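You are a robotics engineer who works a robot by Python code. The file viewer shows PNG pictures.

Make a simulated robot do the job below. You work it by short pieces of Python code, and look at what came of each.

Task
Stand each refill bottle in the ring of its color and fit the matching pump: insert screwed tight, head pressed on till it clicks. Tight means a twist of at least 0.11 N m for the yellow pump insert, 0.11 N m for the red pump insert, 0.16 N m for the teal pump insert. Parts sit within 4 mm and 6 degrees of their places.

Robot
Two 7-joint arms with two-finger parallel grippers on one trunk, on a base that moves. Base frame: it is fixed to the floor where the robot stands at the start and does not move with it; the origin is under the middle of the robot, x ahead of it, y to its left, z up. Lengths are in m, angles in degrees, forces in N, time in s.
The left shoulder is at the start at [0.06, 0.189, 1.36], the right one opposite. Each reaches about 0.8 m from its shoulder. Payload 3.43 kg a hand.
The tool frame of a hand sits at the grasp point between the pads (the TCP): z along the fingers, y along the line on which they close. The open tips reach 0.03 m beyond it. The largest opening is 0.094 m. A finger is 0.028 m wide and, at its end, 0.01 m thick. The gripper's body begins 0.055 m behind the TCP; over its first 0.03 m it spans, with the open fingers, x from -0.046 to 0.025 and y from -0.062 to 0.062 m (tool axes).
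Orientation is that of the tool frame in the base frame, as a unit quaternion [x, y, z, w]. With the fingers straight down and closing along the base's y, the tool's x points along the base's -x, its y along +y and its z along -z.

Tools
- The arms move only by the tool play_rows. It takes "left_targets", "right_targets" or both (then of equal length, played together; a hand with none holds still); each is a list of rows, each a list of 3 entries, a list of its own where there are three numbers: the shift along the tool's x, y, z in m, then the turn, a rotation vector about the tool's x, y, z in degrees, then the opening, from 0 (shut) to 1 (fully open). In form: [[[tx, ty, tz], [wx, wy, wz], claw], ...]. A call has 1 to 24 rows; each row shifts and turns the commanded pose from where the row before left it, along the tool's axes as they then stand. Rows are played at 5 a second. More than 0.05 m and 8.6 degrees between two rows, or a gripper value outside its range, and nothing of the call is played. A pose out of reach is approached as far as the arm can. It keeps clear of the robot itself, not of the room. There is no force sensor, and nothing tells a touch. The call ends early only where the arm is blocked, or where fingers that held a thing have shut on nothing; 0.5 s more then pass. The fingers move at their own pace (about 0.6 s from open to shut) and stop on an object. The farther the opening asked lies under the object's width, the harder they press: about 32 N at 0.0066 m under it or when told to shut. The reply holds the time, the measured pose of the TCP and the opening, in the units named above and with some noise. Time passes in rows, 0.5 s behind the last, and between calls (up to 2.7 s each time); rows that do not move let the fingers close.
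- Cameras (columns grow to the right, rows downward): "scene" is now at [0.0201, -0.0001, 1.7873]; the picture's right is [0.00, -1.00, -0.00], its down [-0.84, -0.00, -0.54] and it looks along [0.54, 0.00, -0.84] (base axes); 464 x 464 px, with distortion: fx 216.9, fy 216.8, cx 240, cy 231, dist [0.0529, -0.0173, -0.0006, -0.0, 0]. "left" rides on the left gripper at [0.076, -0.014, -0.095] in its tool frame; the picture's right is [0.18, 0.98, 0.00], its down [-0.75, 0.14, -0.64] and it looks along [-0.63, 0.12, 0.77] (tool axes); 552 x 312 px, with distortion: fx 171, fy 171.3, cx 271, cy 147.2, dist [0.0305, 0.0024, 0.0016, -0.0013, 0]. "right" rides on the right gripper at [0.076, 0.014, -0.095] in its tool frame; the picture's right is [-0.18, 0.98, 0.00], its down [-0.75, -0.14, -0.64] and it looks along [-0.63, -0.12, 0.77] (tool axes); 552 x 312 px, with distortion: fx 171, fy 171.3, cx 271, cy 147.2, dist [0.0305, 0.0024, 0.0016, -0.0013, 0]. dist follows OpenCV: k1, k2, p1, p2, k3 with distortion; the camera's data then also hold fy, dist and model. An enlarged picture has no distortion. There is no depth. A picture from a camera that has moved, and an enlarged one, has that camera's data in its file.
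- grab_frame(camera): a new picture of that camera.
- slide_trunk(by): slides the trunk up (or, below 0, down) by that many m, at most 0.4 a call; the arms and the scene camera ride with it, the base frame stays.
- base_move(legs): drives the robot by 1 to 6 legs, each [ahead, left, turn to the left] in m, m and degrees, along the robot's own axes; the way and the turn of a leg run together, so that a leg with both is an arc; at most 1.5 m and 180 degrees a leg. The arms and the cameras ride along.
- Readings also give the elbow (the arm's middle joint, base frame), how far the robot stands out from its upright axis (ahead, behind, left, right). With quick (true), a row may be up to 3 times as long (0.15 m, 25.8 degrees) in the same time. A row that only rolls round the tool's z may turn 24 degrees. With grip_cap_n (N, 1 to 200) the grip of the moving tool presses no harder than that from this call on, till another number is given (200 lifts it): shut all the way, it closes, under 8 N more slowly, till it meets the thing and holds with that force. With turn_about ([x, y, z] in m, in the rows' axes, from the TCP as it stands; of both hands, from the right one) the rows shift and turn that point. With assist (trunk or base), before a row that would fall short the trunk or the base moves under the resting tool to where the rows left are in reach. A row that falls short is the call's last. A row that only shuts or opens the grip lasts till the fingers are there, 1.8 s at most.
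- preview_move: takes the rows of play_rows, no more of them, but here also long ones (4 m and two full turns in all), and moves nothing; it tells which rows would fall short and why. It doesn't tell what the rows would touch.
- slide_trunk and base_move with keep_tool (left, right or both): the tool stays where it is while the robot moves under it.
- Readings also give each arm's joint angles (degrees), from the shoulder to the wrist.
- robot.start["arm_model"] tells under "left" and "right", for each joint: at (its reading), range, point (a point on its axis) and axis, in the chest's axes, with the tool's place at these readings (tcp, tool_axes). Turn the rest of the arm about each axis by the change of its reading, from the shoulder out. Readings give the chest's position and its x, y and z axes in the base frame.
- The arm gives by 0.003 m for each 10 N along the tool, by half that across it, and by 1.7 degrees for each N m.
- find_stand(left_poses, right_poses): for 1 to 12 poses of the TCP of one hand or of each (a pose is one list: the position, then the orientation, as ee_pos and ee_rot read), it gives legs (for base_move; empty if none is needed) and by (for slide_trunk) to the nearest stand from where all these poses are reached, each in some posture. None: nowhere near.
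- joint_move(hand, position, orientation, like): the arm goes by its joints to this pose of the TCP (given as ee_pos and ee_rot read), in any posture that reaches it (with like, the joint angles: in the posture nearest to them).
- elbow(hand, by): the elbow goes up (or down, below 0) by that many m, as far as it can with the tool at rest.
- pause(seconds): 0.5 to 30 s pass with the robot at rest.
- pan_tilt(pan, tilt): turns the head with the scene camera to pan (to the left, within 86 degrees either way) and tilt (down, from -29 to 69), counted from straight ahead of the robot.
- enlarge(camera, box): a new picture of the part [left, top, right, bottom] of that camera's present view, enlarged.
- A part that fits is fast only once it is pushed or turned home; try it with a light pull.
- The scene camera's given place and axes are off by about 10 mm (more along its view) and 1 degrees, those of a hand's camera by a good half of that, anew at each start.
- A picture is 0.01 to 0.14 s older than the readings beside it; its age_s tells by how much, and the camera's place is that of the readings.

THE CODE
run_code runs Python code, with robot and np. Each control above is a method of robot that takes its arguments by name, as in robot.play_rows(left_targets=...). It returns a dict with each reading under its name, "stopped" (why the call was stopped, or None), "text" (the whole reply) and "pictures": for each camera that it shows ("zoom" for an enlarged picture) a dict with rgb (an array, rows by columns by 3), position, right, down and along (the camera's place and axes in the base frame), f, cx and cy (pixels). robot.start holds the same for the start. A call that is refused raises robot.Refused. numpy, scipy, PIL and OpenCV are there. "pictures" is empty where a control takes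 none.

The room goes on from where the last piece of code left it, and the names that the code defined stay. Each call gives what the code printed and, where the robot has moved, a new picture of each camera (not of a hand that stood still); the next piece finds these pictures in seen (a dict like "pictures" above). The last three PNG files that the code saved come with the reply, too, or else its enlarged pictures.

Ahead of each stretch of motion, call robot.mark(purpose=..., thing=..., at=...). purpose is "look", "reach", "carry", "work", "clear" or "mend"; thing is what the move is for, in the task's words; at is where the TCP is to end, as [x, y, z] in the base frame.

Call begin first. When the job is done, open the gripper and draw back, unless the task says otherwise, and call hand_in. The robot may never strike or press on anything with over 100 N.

Request:
begin()

```text
The code runs in /workdir/runs/start0.
time_s: 0.0
left_ee_pos: [0.3429, 0.0785, 1.2054]
left_ee_rot: [0.0, 1.0, 0.0, -0.001]
left_finger_gap: 0.0939
left_joint angles: [-21.6, 14.4, 14.4, 123.8, 0.0, 27.4, 21.6]
left_elbow: [0.1944, 0.1354, 1.6384]
right_ee_pos: [0.3103, -0.1616, 1.153]
right_ee_rot: [0.0, 1.0, 0.0, -0.001]
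right_finger_gap: 0.0939
right_joint angles: [-6.3, 11.4, 28.2, 128.0, 0.0, 12.4, 6.3]
right_elbow: [0.2173, -0.1708, 1.6185]
trunk travel left (down, up): [-0.932, 0.058]
robot x, y, heading: [-0.0019, -0.0025, 0.0]
stands out: [0.394, 0.23, 0.274, 0.261]
chest position: [0.0016, -0.0007, 1.3603]
chest axes: [[1.0, 0.0, -0.0011], [0.0, 1.0, 0.0002], [0.0011, -0.0002, 1.0]]
head pan, tilt: [0.2, 57.0]
at 0 s; pictures: scene, right, left
```

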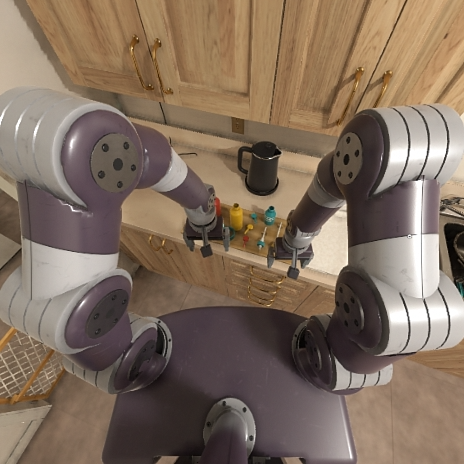

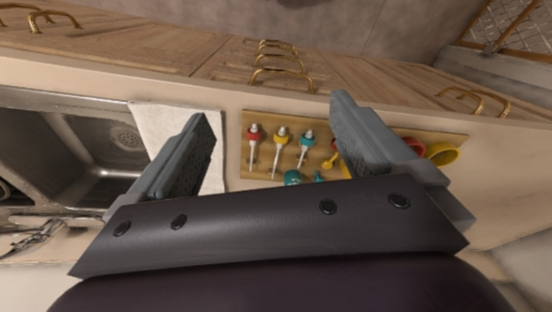

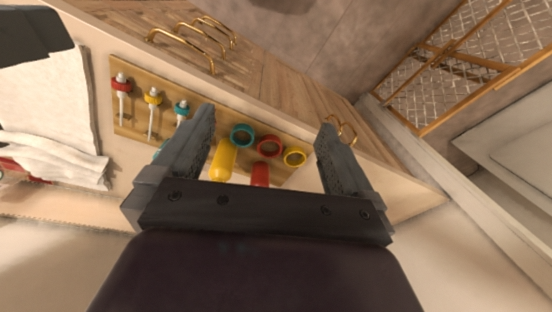

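```python
import json
s=robot.start
print(s.keys())
for k,v in s['pictures'].items():
    print(k,{a:(b if a!='rgb' else b.shape) for a,b in v.items()})
print(s['arm_model'])
r=robot.enlarge(camera='scene',box=[180,180,300,300])
print(r['text'])
r=robot.enlarge(camera='right',box=[225,90,365,210])
r=robot.enlarge(camera='left',box=[190,100,330,210])
```

```text
dict_keys(['stopped', 'text', 'time_s', 'left_ee_pos', 'left_ee_rot', 'left_finger_gap', 'left_joint angles', 'left_elbow', 'right_ee_pos', 'right_ee_rot', 'right_finger_gap', 'right_joint angles', 'right_elbow', 'trunk travel left (down, up)', 'robot x, y, heading', 'stands out', 'chest position', 'chest axes', 'head pan, tilt', 'pictures', 'arm_model'])
scene {'position': array([ 2.0100e-02, -1.0000e-04,  1.7873e+00]), 'right': array([ 4.3e-03, -1.0e+00, -2.0e-04]), 'down': array([-0.8396, -0.0035, -0.5432]), 'along': array([ 0.5432,  0.0025, -0.8396]), 'f': 216.9, 'cx': 240.0, 'cy': 231.0, 'fy': 216.8, 'dist': array([ 0.0529, -0.0173, -0.0006, -0.    ,  0.    ]), 'model': 'radial', 'age_s': 0.045, 'rgb': (464, 464, 3)}
right {'position': array([ 0.2353, -0.1472,  1.2485]), 'right': array([ 0.1842,  0.9829, -0.0015]), 'down': array([ 0.7549, -0.1405,  0.6407]), 'along': array([ 0.6295, -0.119 , -0.7678]), 'f': 171.0, 'cx': 271.0, 'cy': 147.2, 'fy': 171.3, 'dist': array([ 0.0305,  0.0024,  0.0016, -0.0013,  0.    ]), 'model': 'radial', 'age_s': 0.052, 'rgb': (312, 552, 3)}
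left {'position': array([0.2651, 0.0636, 1.3019]), 'right': array([-1.831e-01,  9.831e-01,  9.000e-04]), 'down': array([0.7552, 0.14  , 0.6403]), 'along': array([ 0.6294,  0.118 , -0.7681]), 'f': 171.0, 'cx': 271.0, 'cy': 147.2, 'fy': 171.3, 'dist': array([ 0.0305,  0.0024,  0.0016, -0.0013,  0.    ]), 'model': 'radial', 'age_s': 0.037, 'rgb': (312, 552, 3)}
{'left': {'at': [-21.55, 14.37, 14.41, 123.8, 0.0, 27.42, 21.55], 'range': [[-129.0, 129.0], [-18.0, 155.0], [-26.0, 95.0], [2.0, 147.0], [-164.0, 164.0], [-115.0, 55.0], [-172.0, 172.0]], 'point': [[0.0586, 0.1891, -0.0996], [0.0585, 0.1891, 0.0004], [0.095, 0.1747, 0.1543], [0.1942, 0.1355, 0.2768], [0.26, 0.1095, 0.216], [0.3389, 0.0784, 0.0529], [0.339, 0.0784, -0.0171]], 'axis': [[-0.0011, 0.0002, 1.0], [0.3673, 0.9301, 0.0002], [0.3673, 0.9301, 0.0002], [0.3673, 0.9301, 0.0002], [-0.4293, 0.1694, 0.8872], [0.3674, 0.9301, 0.0002], [-0.001, 0.0002, 1.0]], 'slides': [False, False, False, False, False, False, False], 'tcp': [0.3392, 0.0783, -0.1521], 'tool_axes': [[-1.0, 0.0, -0.001], [0.0, 1.0, -0.0002], [0.001, -0.0002, -1.0]]}, 'right': {'at': [-6.34, 11.36, 28.23, 127.98, -0.01, 12.43, 6.34], 'range': [[-129.0, 129.0], [-18.0, 155.0], [-26.0, 95.0], [2.0, 147.0], [-164.0, 164.0], [-115.0, 55.0], [-172.0, 172.0]], 'point': [[0.0586, -0.1885, -0.0995], [0.0585, -0.1885, 0.0005], [0.0894, -0.185, 0.1562], [0.2164, -0.1709, 0.2566], [0.2687, -0.1651, 0.1796], [0.3082, -0.1608, 0.0], [0.3083, -0.1608, -0.07]], 'axis': [[0.0011, -0.0002, -1.0], [-0.1105, 0.9939, -0.0004], [-0.1105, 0.9939, -0.0004], [-0.1105, 0.9939, -0.0004], [0.2151, 0.0236, -0.9763], [-0.1106, 0.9939, -0.0004], [0.0012, -0.0003, -1.0]], 'slides': [False, False, False, False, False, False, False], 'tcp': [0.3085, -0.1608, -0.205], 'tool_axes': [[-1.0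, -0.0001, -0.0012], [-0.0001, 1.0, -0.0003], [0.0012, -0.0003, -1.0]]}}
3.88 times; it has an f, cx and cy of its own
at 0 s; pictures: 002_zoom.png, 003_zoom.png, 004_zoom.png
```

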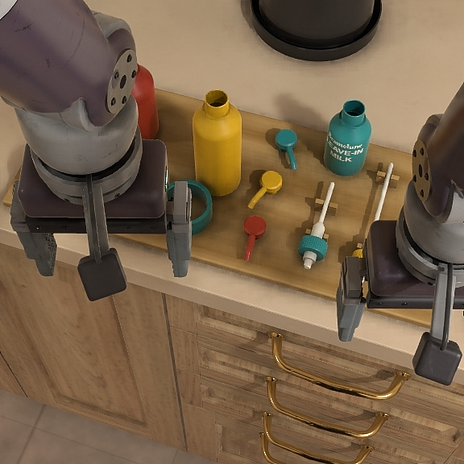

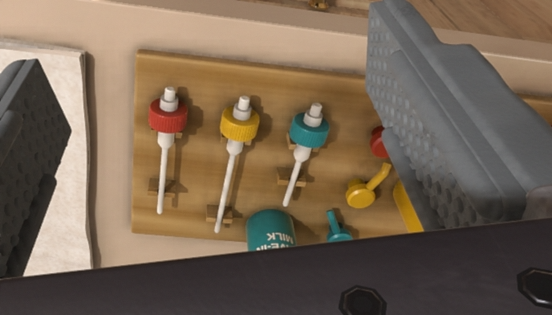

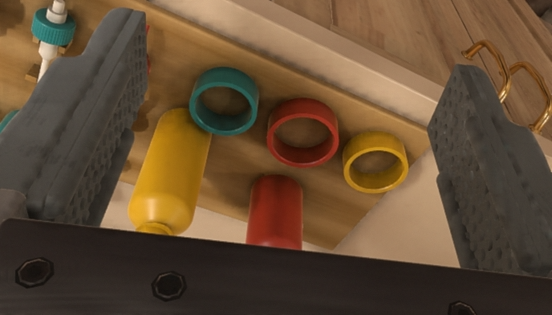

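```python
import cv2
from PIL import Image
from scipy.spatial.transform import Rotation as R
Z={}
def zoom(name,cam,box,save=True,up=2):
    r=robot.enlarge(camera=cam,box=box)
    p=r['pictures']['zoom']; Z[name]=p
    if save:
        im=Image.fromarray(p['rgb']); im=im.resize((im.width*up,im.height*up),Image.LANCZOS); im.save(name+'.png')
    return p
p=zoom('s1','scene',[205,187,283,265])
print({a:(b if a!='rgb' else b.shape) for a,b in p.items()})
p=zoom('r1','right',[240,118,350,184])
print({a:(b if a!='rgb' else b.shape) for a,b in p.items()})
p=zoom('l1','left',[202,118,318,190])
print({a:(b if a!='rgb' else b.shape) for a,b in p.items()})
```

```text
{'position': array([ 2.0100e-02, -1.0000e-04,  1.7873e+00]), 'right': array([ 4.3e-03, -1.0e+00, -2.0e-04]), 'down': array([-0.8396, -0.0035, -0.5432]), 'along': array([ 0.5432,  0.0025, -0.8396]), 'f': 1291.8, 'cx': 208.1, 'cy': 261.5, 'age_s': 0.045, 'rgb': (464, 464, 3)}
{'position': array([ 0.2353, -0.1472,  1.2485]), 'right': array([ 0.1842,  0.9829, -0.0015]), 'down': array([ 0.7549, -0.1405,  0.6407]), 'along': array([ 0.6295, -0.119 , -0.7678]), 'f': 817.1, 'cx': 161.9, 'cy': 139.3, 'age_s': 0.052, 'rgb': (315, 552, 3)}
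{'position': array([0.2651, 0.0636, 1.3019]), 'right': array([-1.831e-01,  9.831e-01,  9.000e-04]), 'down': array([0.7552, 0.14  , 0.6403]), 'along': array([ 0.6294,  0.118 , -0.7681]), 'f': 750.7, 'cx': 323.2, 'cy': 127.6, 'age_s': 0.037, 'rgb': (315, 552, 3)}
at 0 s; pictures: s1.png, r1.png, l1.png
```

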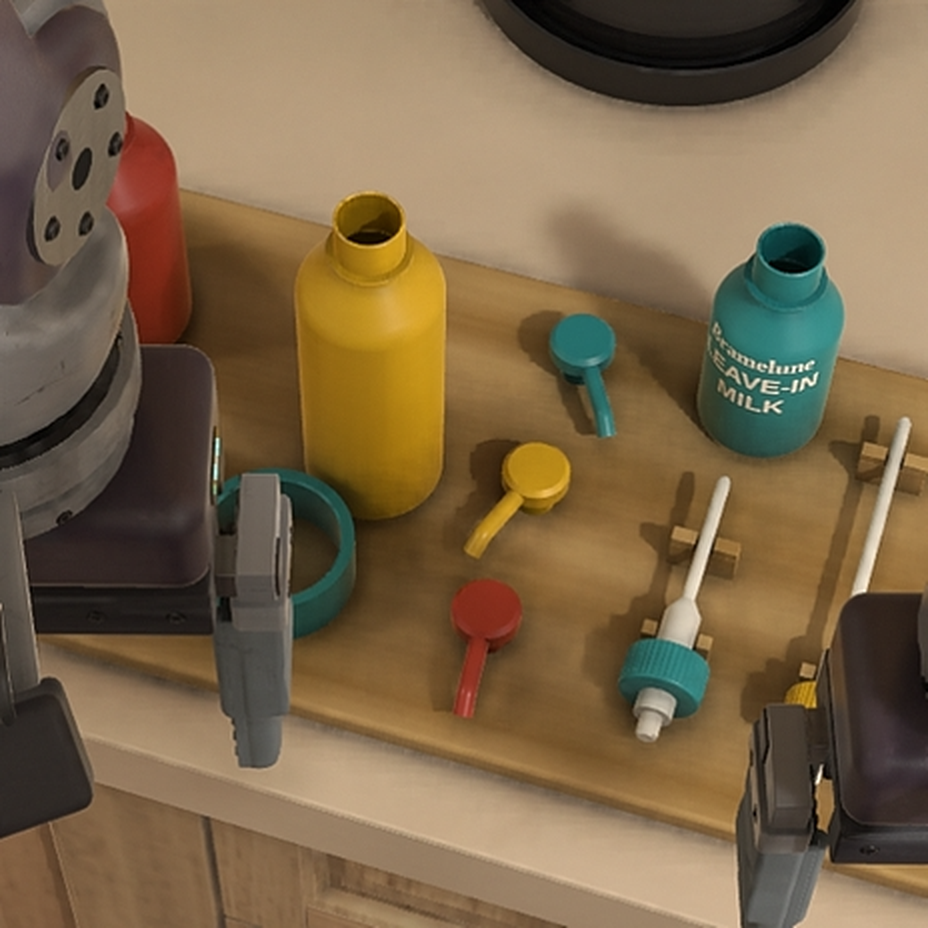

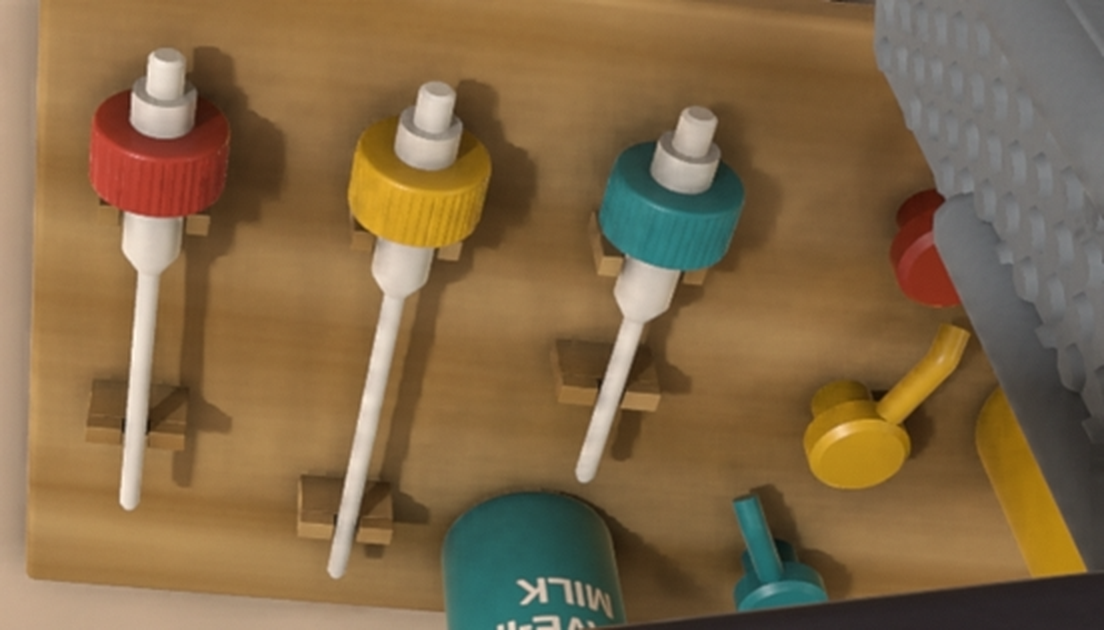

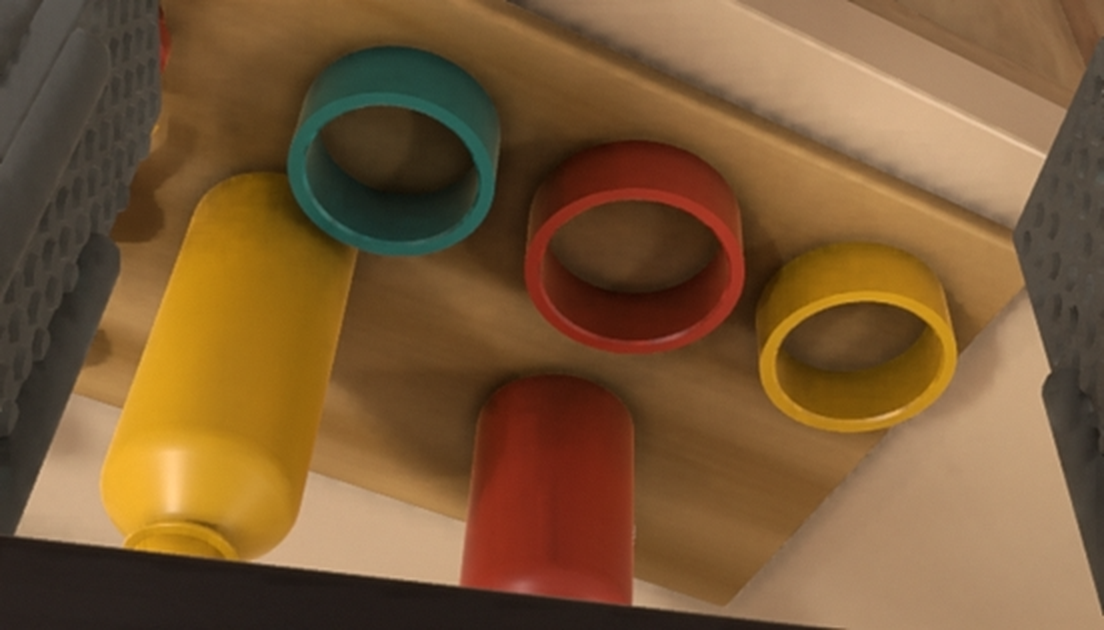

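```python
def ray(p,u,v,up=1):
    u=(u+0.5)/up-0.5; v=(v+0.5)/up-0.5
    if 'dist' in p:
        K=np.array([[p['f'],0,p['cx']],[0,p.get('fy',p['f']),p['cy']],[0,0,1]])
        x,y=cv2.undistortPoints(np.array([[[u,v]]],float),K,np.array(p['dist']))[0,0]
    else:
        x=(u-p['cx'])/p['f']; y=(v-p['cy'])/p['f']
    d=np.array(p['along'])+x*np.array(p['right'])+y*np.array(p['down'])
    return np.array(p['position']),d/np.linalg.norm(d)
def tri(*rays):
    A=np.zeros((3,3));b=np.zeros(3)
    for o,d in rays:
        M=np.eye(3)-np.outer(d,d);A+=M;b+=M@o
    X=np.linalg.solve(A,b)
    return X.round(4),[round(float(np.linalg.norm(np.cross(X-o,d))),4) for o,d in rays]
def onz(r,z):
    o,d=r; return (o+d*(z-o[2])/d[2]).round(4)
def proj(p,X,up=1):
    X=np.atleast_2d(X)-np.array(p['position'])
    z=X@np.array(p['along']);x=X@np.array(p['right'])/z;y=X@np.array(p['down'])/z
    if 'dist' in p:
        k1,k2,p1,p2,k3=p['dist'];r2=x*x+y*y;f=1+k1*r2+k2*r2*r2+k3*r2**3
        x,y=x*f+2*p1*x*y+p2*(r2+2*x*x),y*f+p1*(r2+2*y*y)+2*p2*x*y
    u=p['f']*x+p['cx'];v=p.get('fy',p['f'])*y+p['cy']
    return np.c_[(u+0.5)*up-0.5,(v+0.5)*up-0.5]
S=lambda u,v:ray(Z['s1'],u,v,2); Rr=lambda u,v:ray(Z['r1'],u,v,2); L=lambda u,v:ray(Z['l1'],u,v,2)
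print('teal stem tip',tri(S(647,735),Rr(698,114)))
print('teal tube tip',tri(S(724,479),Rr(584,479)))
print('yellow tube tip',tri(S(905,420),Rr(337,575)))
print('yellow head top',tri(S(537,467),Rr(856,455)))
print('teal head spout',tri(S(607,433),Rr(746,499)))
print('yellow head spout',tri(S(473,552),Rr(956,329)))
print('teal ring top',tri(S(283,536),L(391,173)))
p=zoom('l2','left',[100,50,216,150])
p=zoom('r2','right',[370,110,480,180])
p=zoom('s2','scene',[160,130,330,300])
```

```text
teal stem tip (array([ 0.5206, -0.091 ,  0.8521]), [0.0019, 0.0019])
teal tube tip (array([ 0.6336, -0.1321,  0.8793]), [0.0051, 0.0051])
yellow tube tip (array([ 0.6572, -0.214 ,  0.8878]), [0.0087, 0.0087])
yellow head top (array([ 0.6341, -0.0495,  0.8849]), [0.0019, 0.0019])
teal head spout (array([ 0.6595, -0.0816,  0.8746]), [0.003, 0.003])
yellow head spout (array([ 0.5937, -0.0206,  0.8783]), [0.0005, 0.0005])
teal ring top (array([0.5378, 0.0459, 0.9622]), [0.0111, 0.0111])
at 0 s; pictures: l2.png, r2.png, s2.png
```

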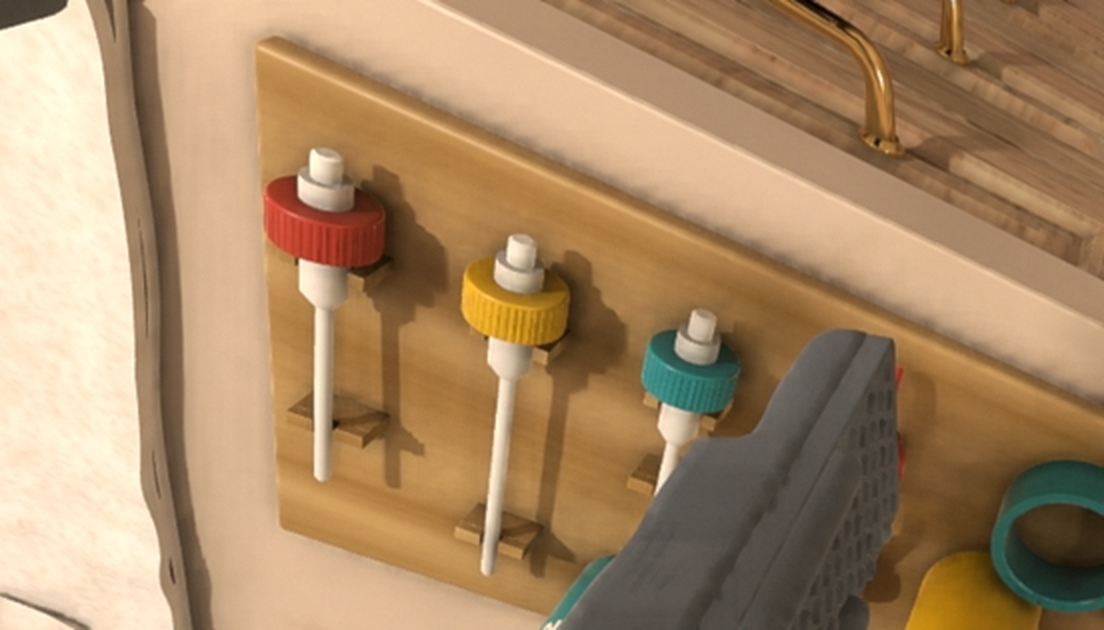

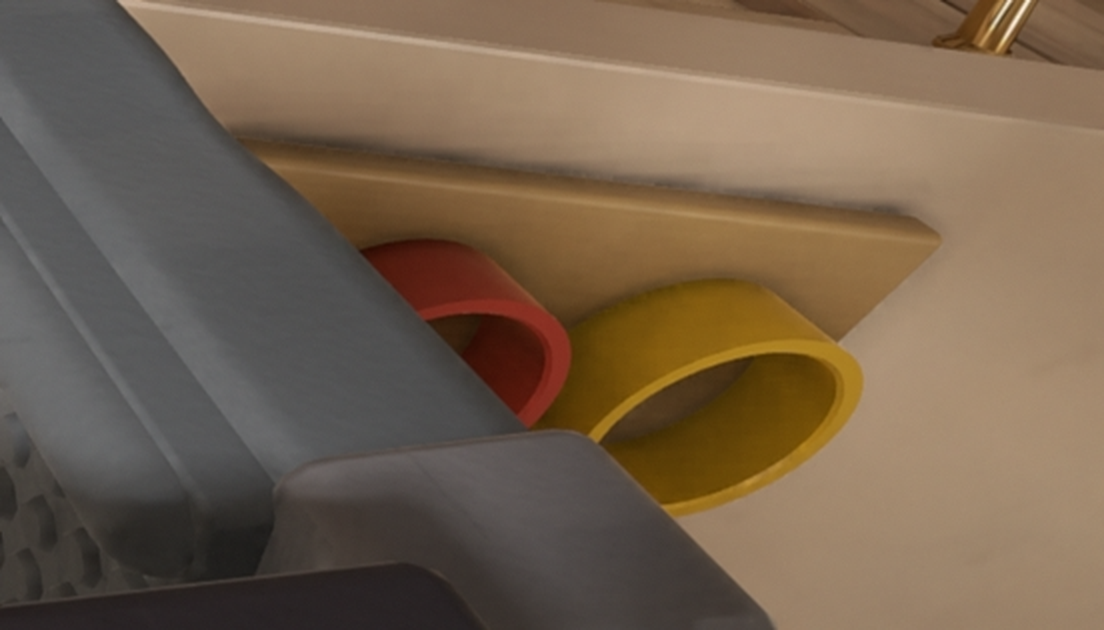

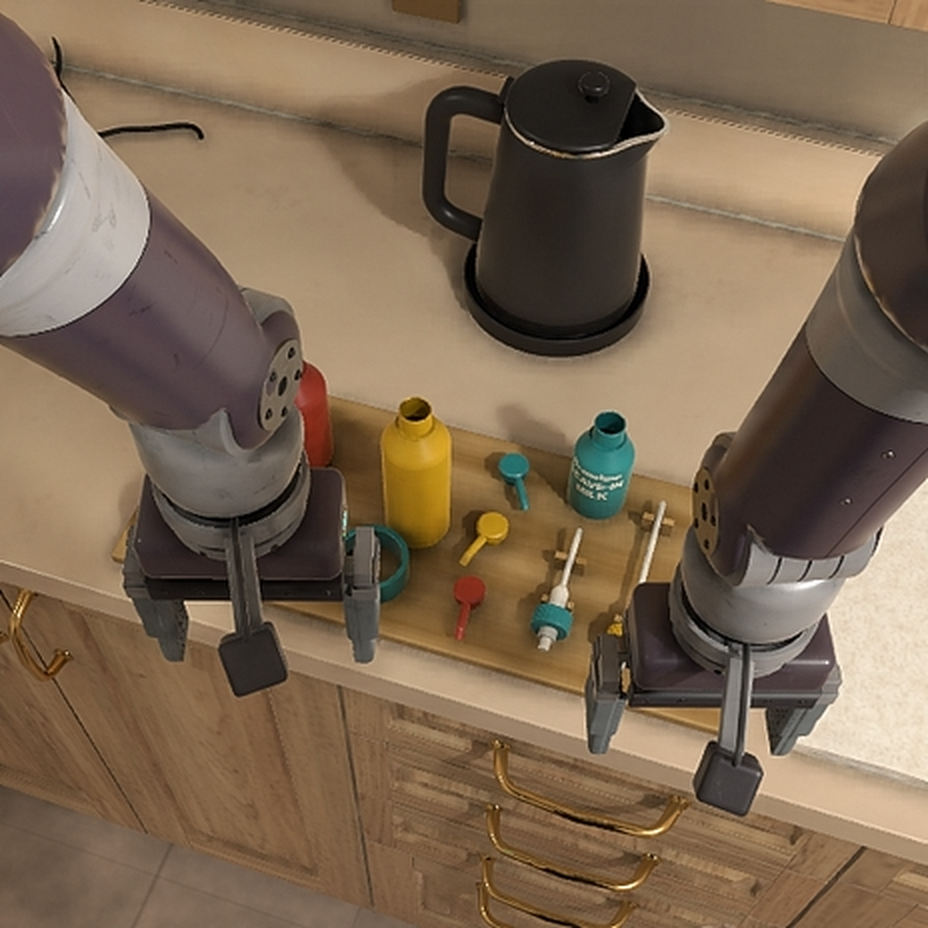

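```python
L2=lambda u,v:ray(Z['l2'],u,v,2); R2=lambda u,v:ray(Z['r2'],u,v,2)
print('red stem',tri(L2(326,154),Rr(167,55)))
print('yel stem',tri(L2(522,240),Rr(437,89)))
print('teal stem',tri(L2(703,314),Rr(698,114)))
print('red tip',tri(L2(322,477),Rr(129,505)))
print('yel tip',tri(L2(488,572),Rr(337,573)))
print('tray far right corner',tri(L2(282,526),Rr(28,577)))
print('tray near left corner', onz(R2(941,240),0.86))
print('yellow ring',tri(L(857,361),R2(722,428)))
p=zoom('r3','right',[228,95,338,165])
p=zoom('s3','scene',[250,200,328,278])
p=zoom('s4','scene',[170,190,248,268])
```

```text
red stem (array([ 0.4364, -0.2238,  0.9154]), [0.0028, 0.0028])
yel stem (array([ 0.4526, -0.1613,  0.9225]), [0.0024, 0.0024])
teal stem (array([ 0.4682, -0.1011,  0.926 ]), [0.002, 0.002])
red tip (array([ 0.5788, -0.2706,  0.9194]), [0.0011, 0.0011])
yel tip (array([ 0.6187, -0.2153,  0.9204]), [0.0014, 0.0014])
tray far right corner (array([ 0.6341, -0.3226,  0.8923]), [0.0019, 0.0019])
tray near left corner [0.6147 0.33   0.86  ]
yellow ring (array([0.5815, 0.1917, 0.953 ]), [0.0004, 0.0004])
at 0 s; pictures: r3.png, s3.png, s4.png
```

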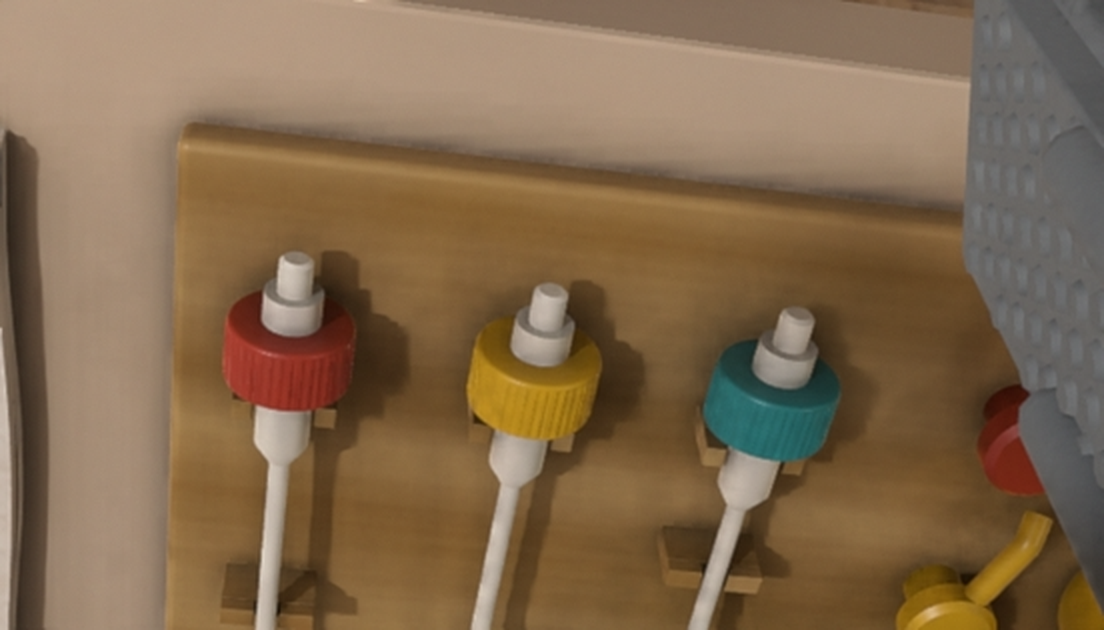

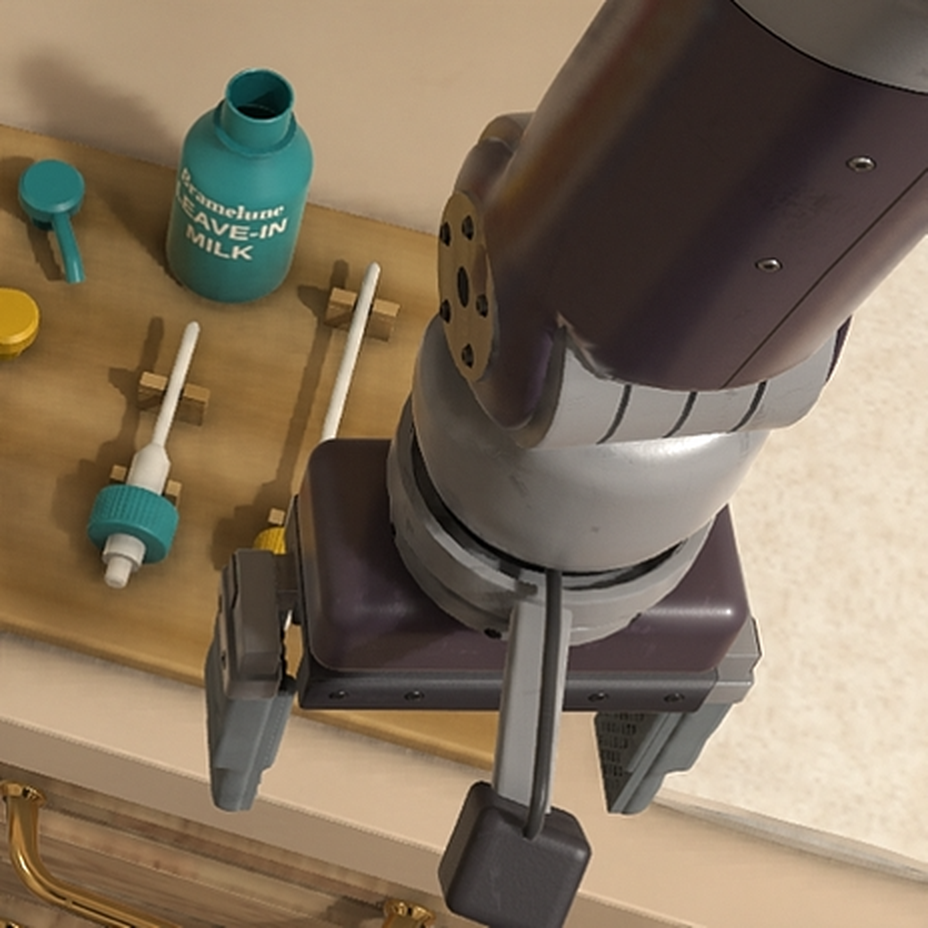

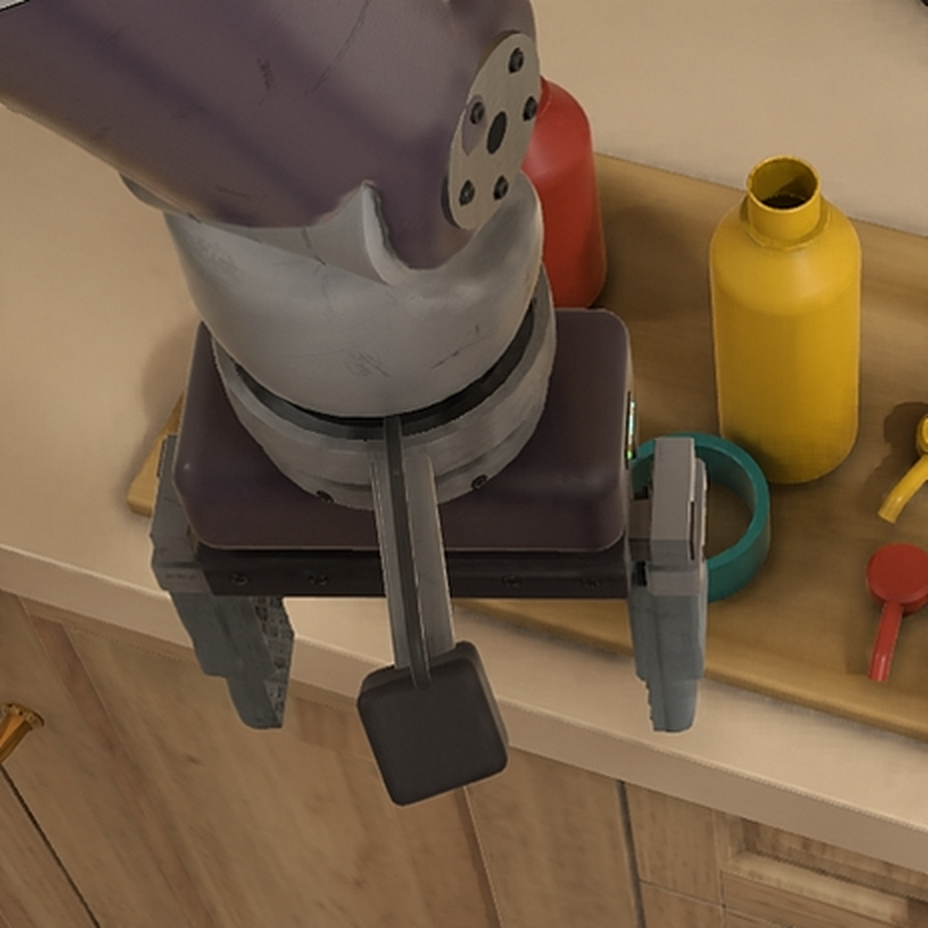

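```python
for i in range(4):
    r=robot.grab_frame(camera='left'); p=r['pictures']['left']
    print(p['position'],p['along'],{k:v for k,v in r.items() if k not in('pictures','text')})
F0={c:robot.grab_frame(camera=c)['pictures'][c] for c in ('scene','left','right')}
for c in F0:
    Z['f0'+c]=F0[c]
    im=Image.fromarray(F0[c]['rgb']); im.resize((im.width*3,im.height*3),Image.LANCZOS).save('f0'+c+'.png')
```

```text
[0.2651 0.0636 1.3019] [ 0.6294  0.118  -0.7681] {'stopped': None, 'taken': ''}
[0.2651 0.0636 1.3019] [ 0.6294  0.118  -0.7681] {'stopped': None, 'taken': ''}
[0.2651 0.0636 1.3019] [ 0.6294  0.118  -0.7681] {'stopped': None, 'taken': ''}
[0.2651 0.0636 1.3019] [ 0.6294  0.118  -0.7681] {'stopped': None, 'taken': ''}
at 0 s; pictures: f0scene.png, f0left.png, f0right.png
```

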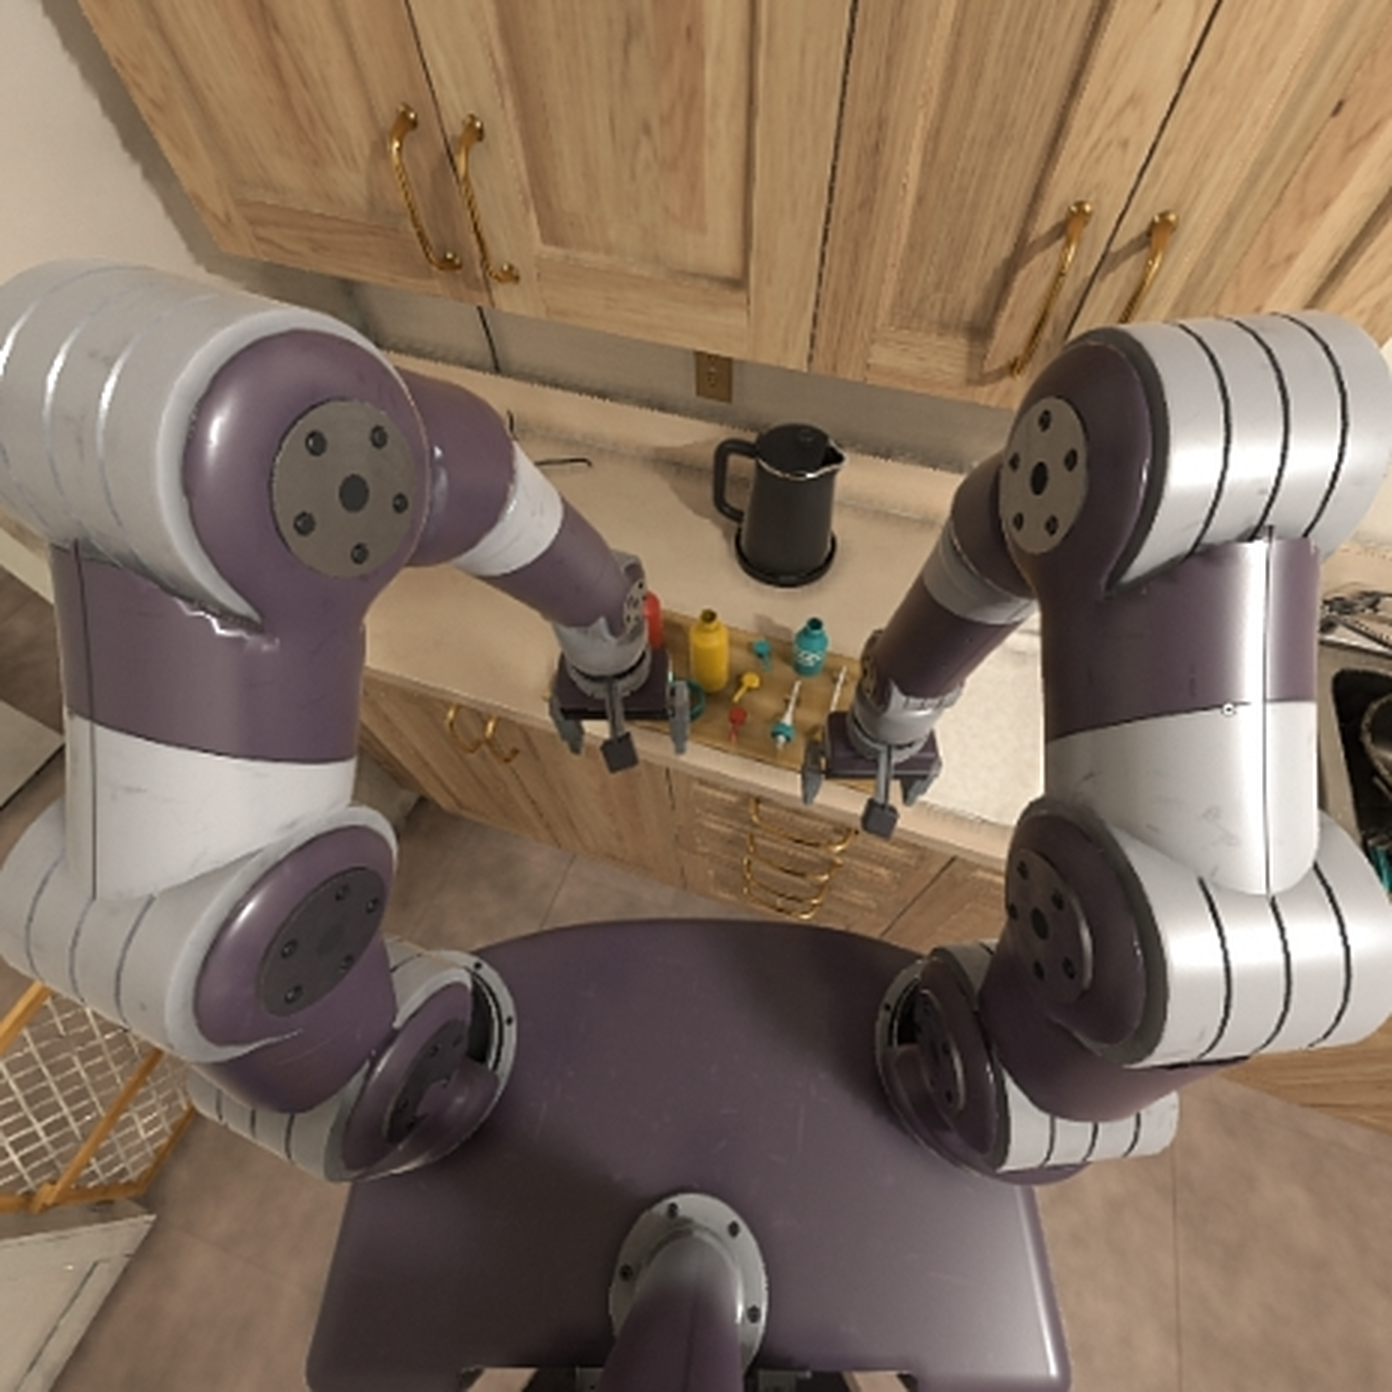

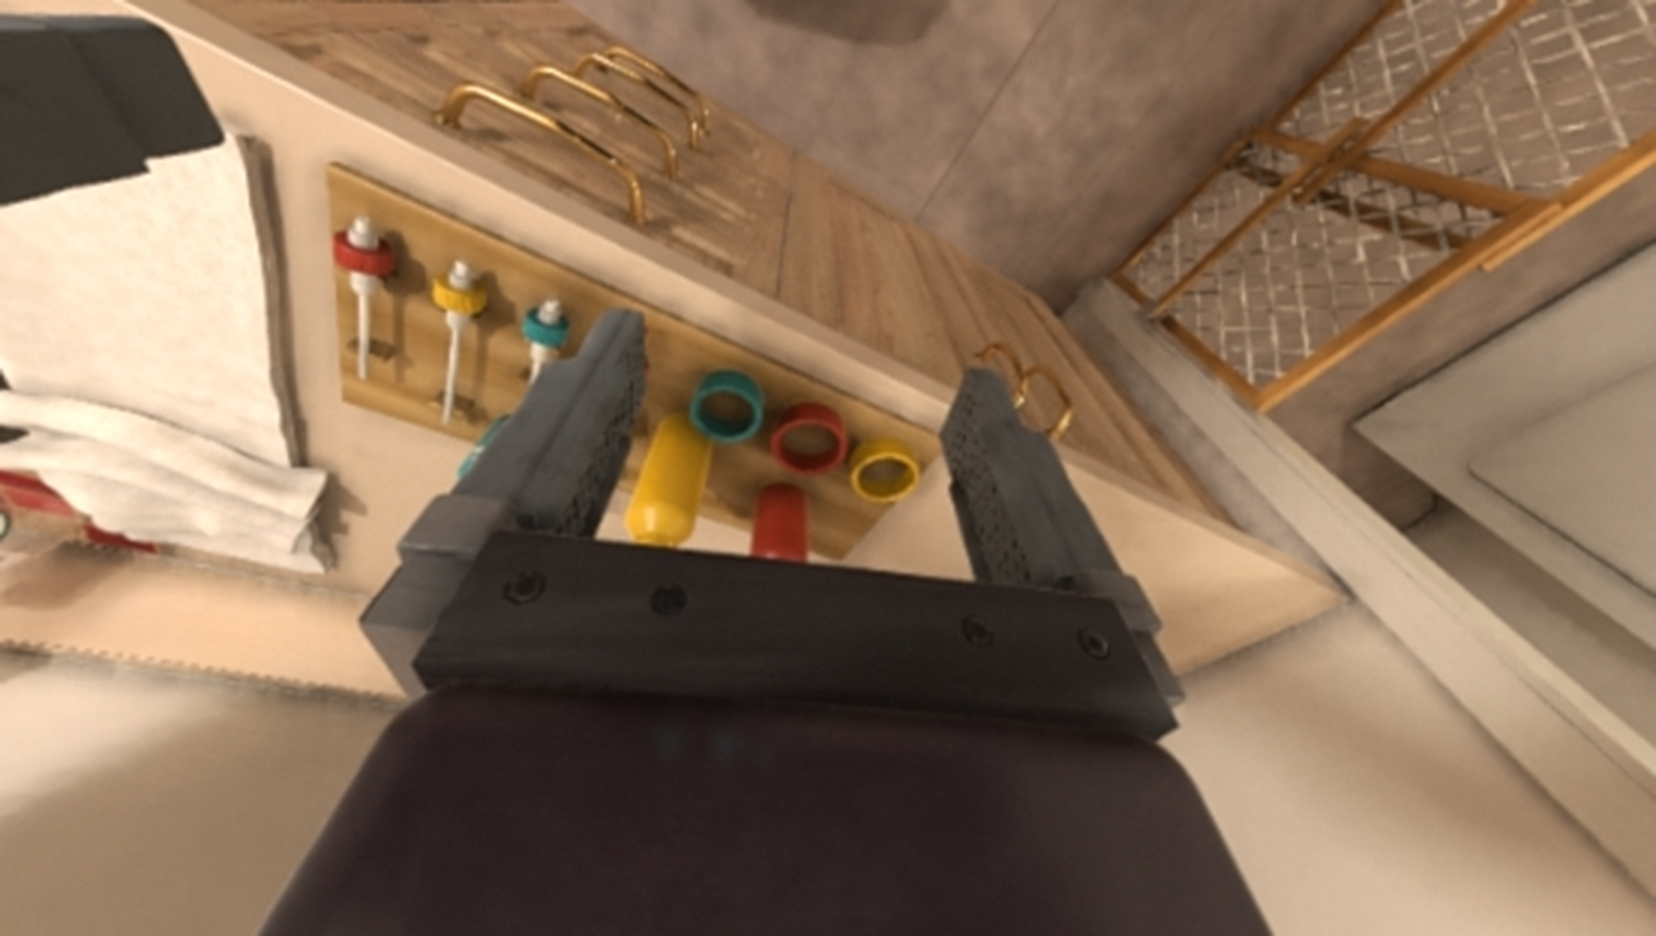

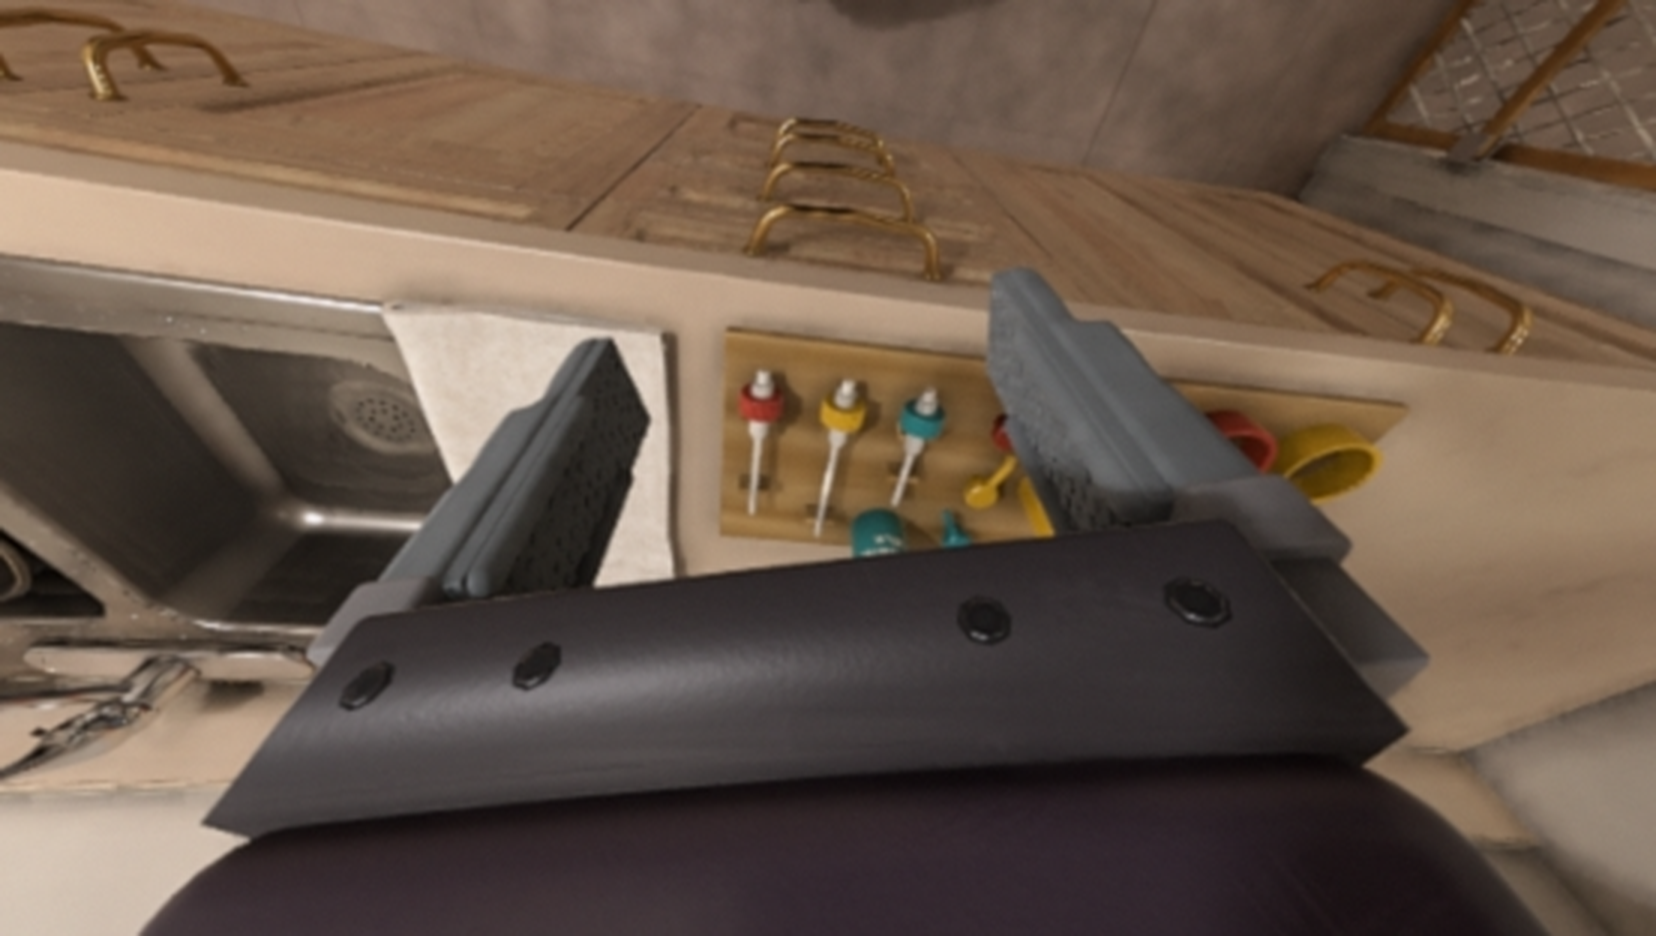

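```python
p=zoom('rg1','right',[160,100,260,190])
p=zoom('rg2','right',[300,80,400,170])
p=zoom('rg3','right',[55,80,485,312],up=3)
```

```text
at 0 s; pictures: rg1.png, rg2.png, rg3.png
```

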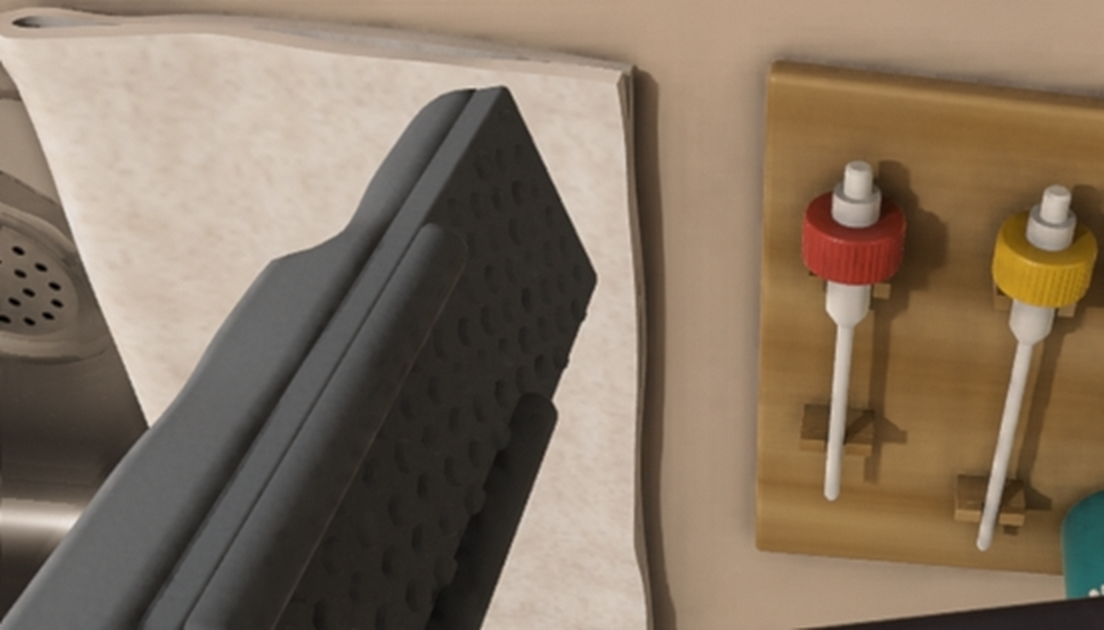

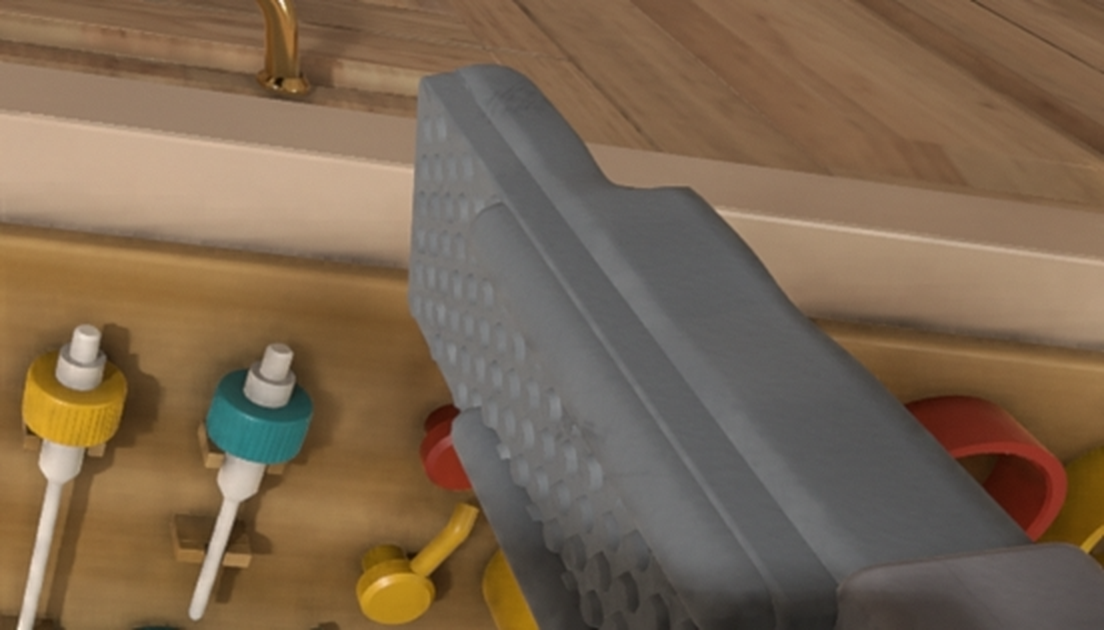

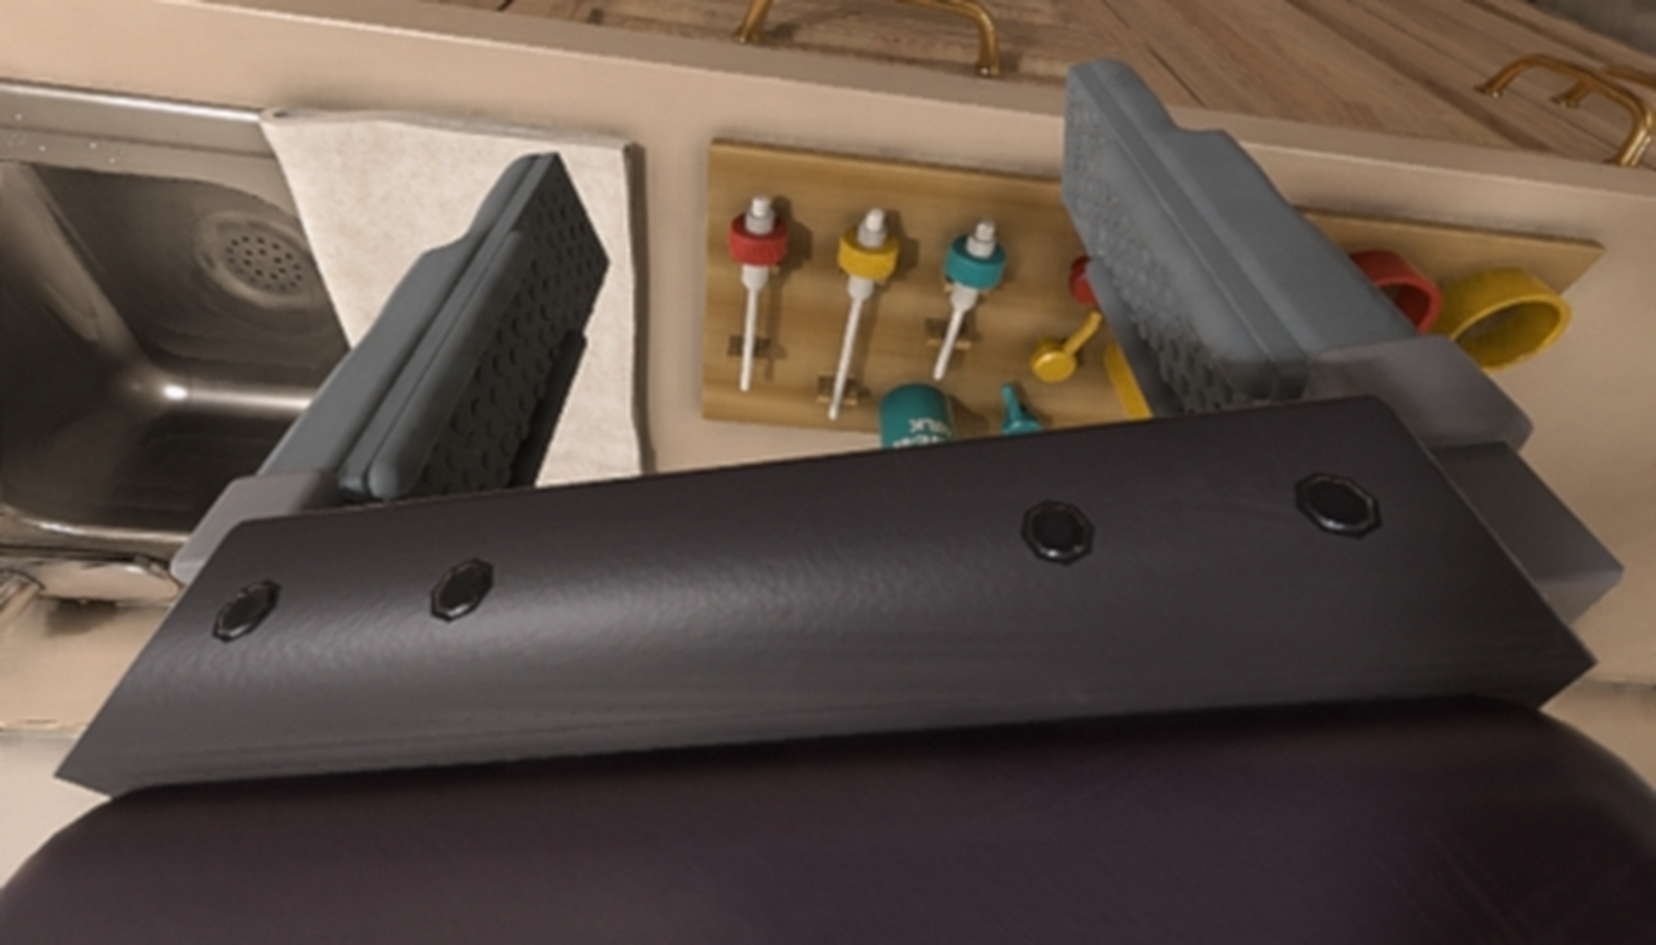

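```python
p=zoom('lg1','left',[150,95,250,185])
p=zoom('lg2','left',[285,110,385,200])
p=zoom('lg3','left',[105,95,415,270],up=3)
```

```text
at 0 s; pictures: lg1.png, lg2.png, lg3.png
```

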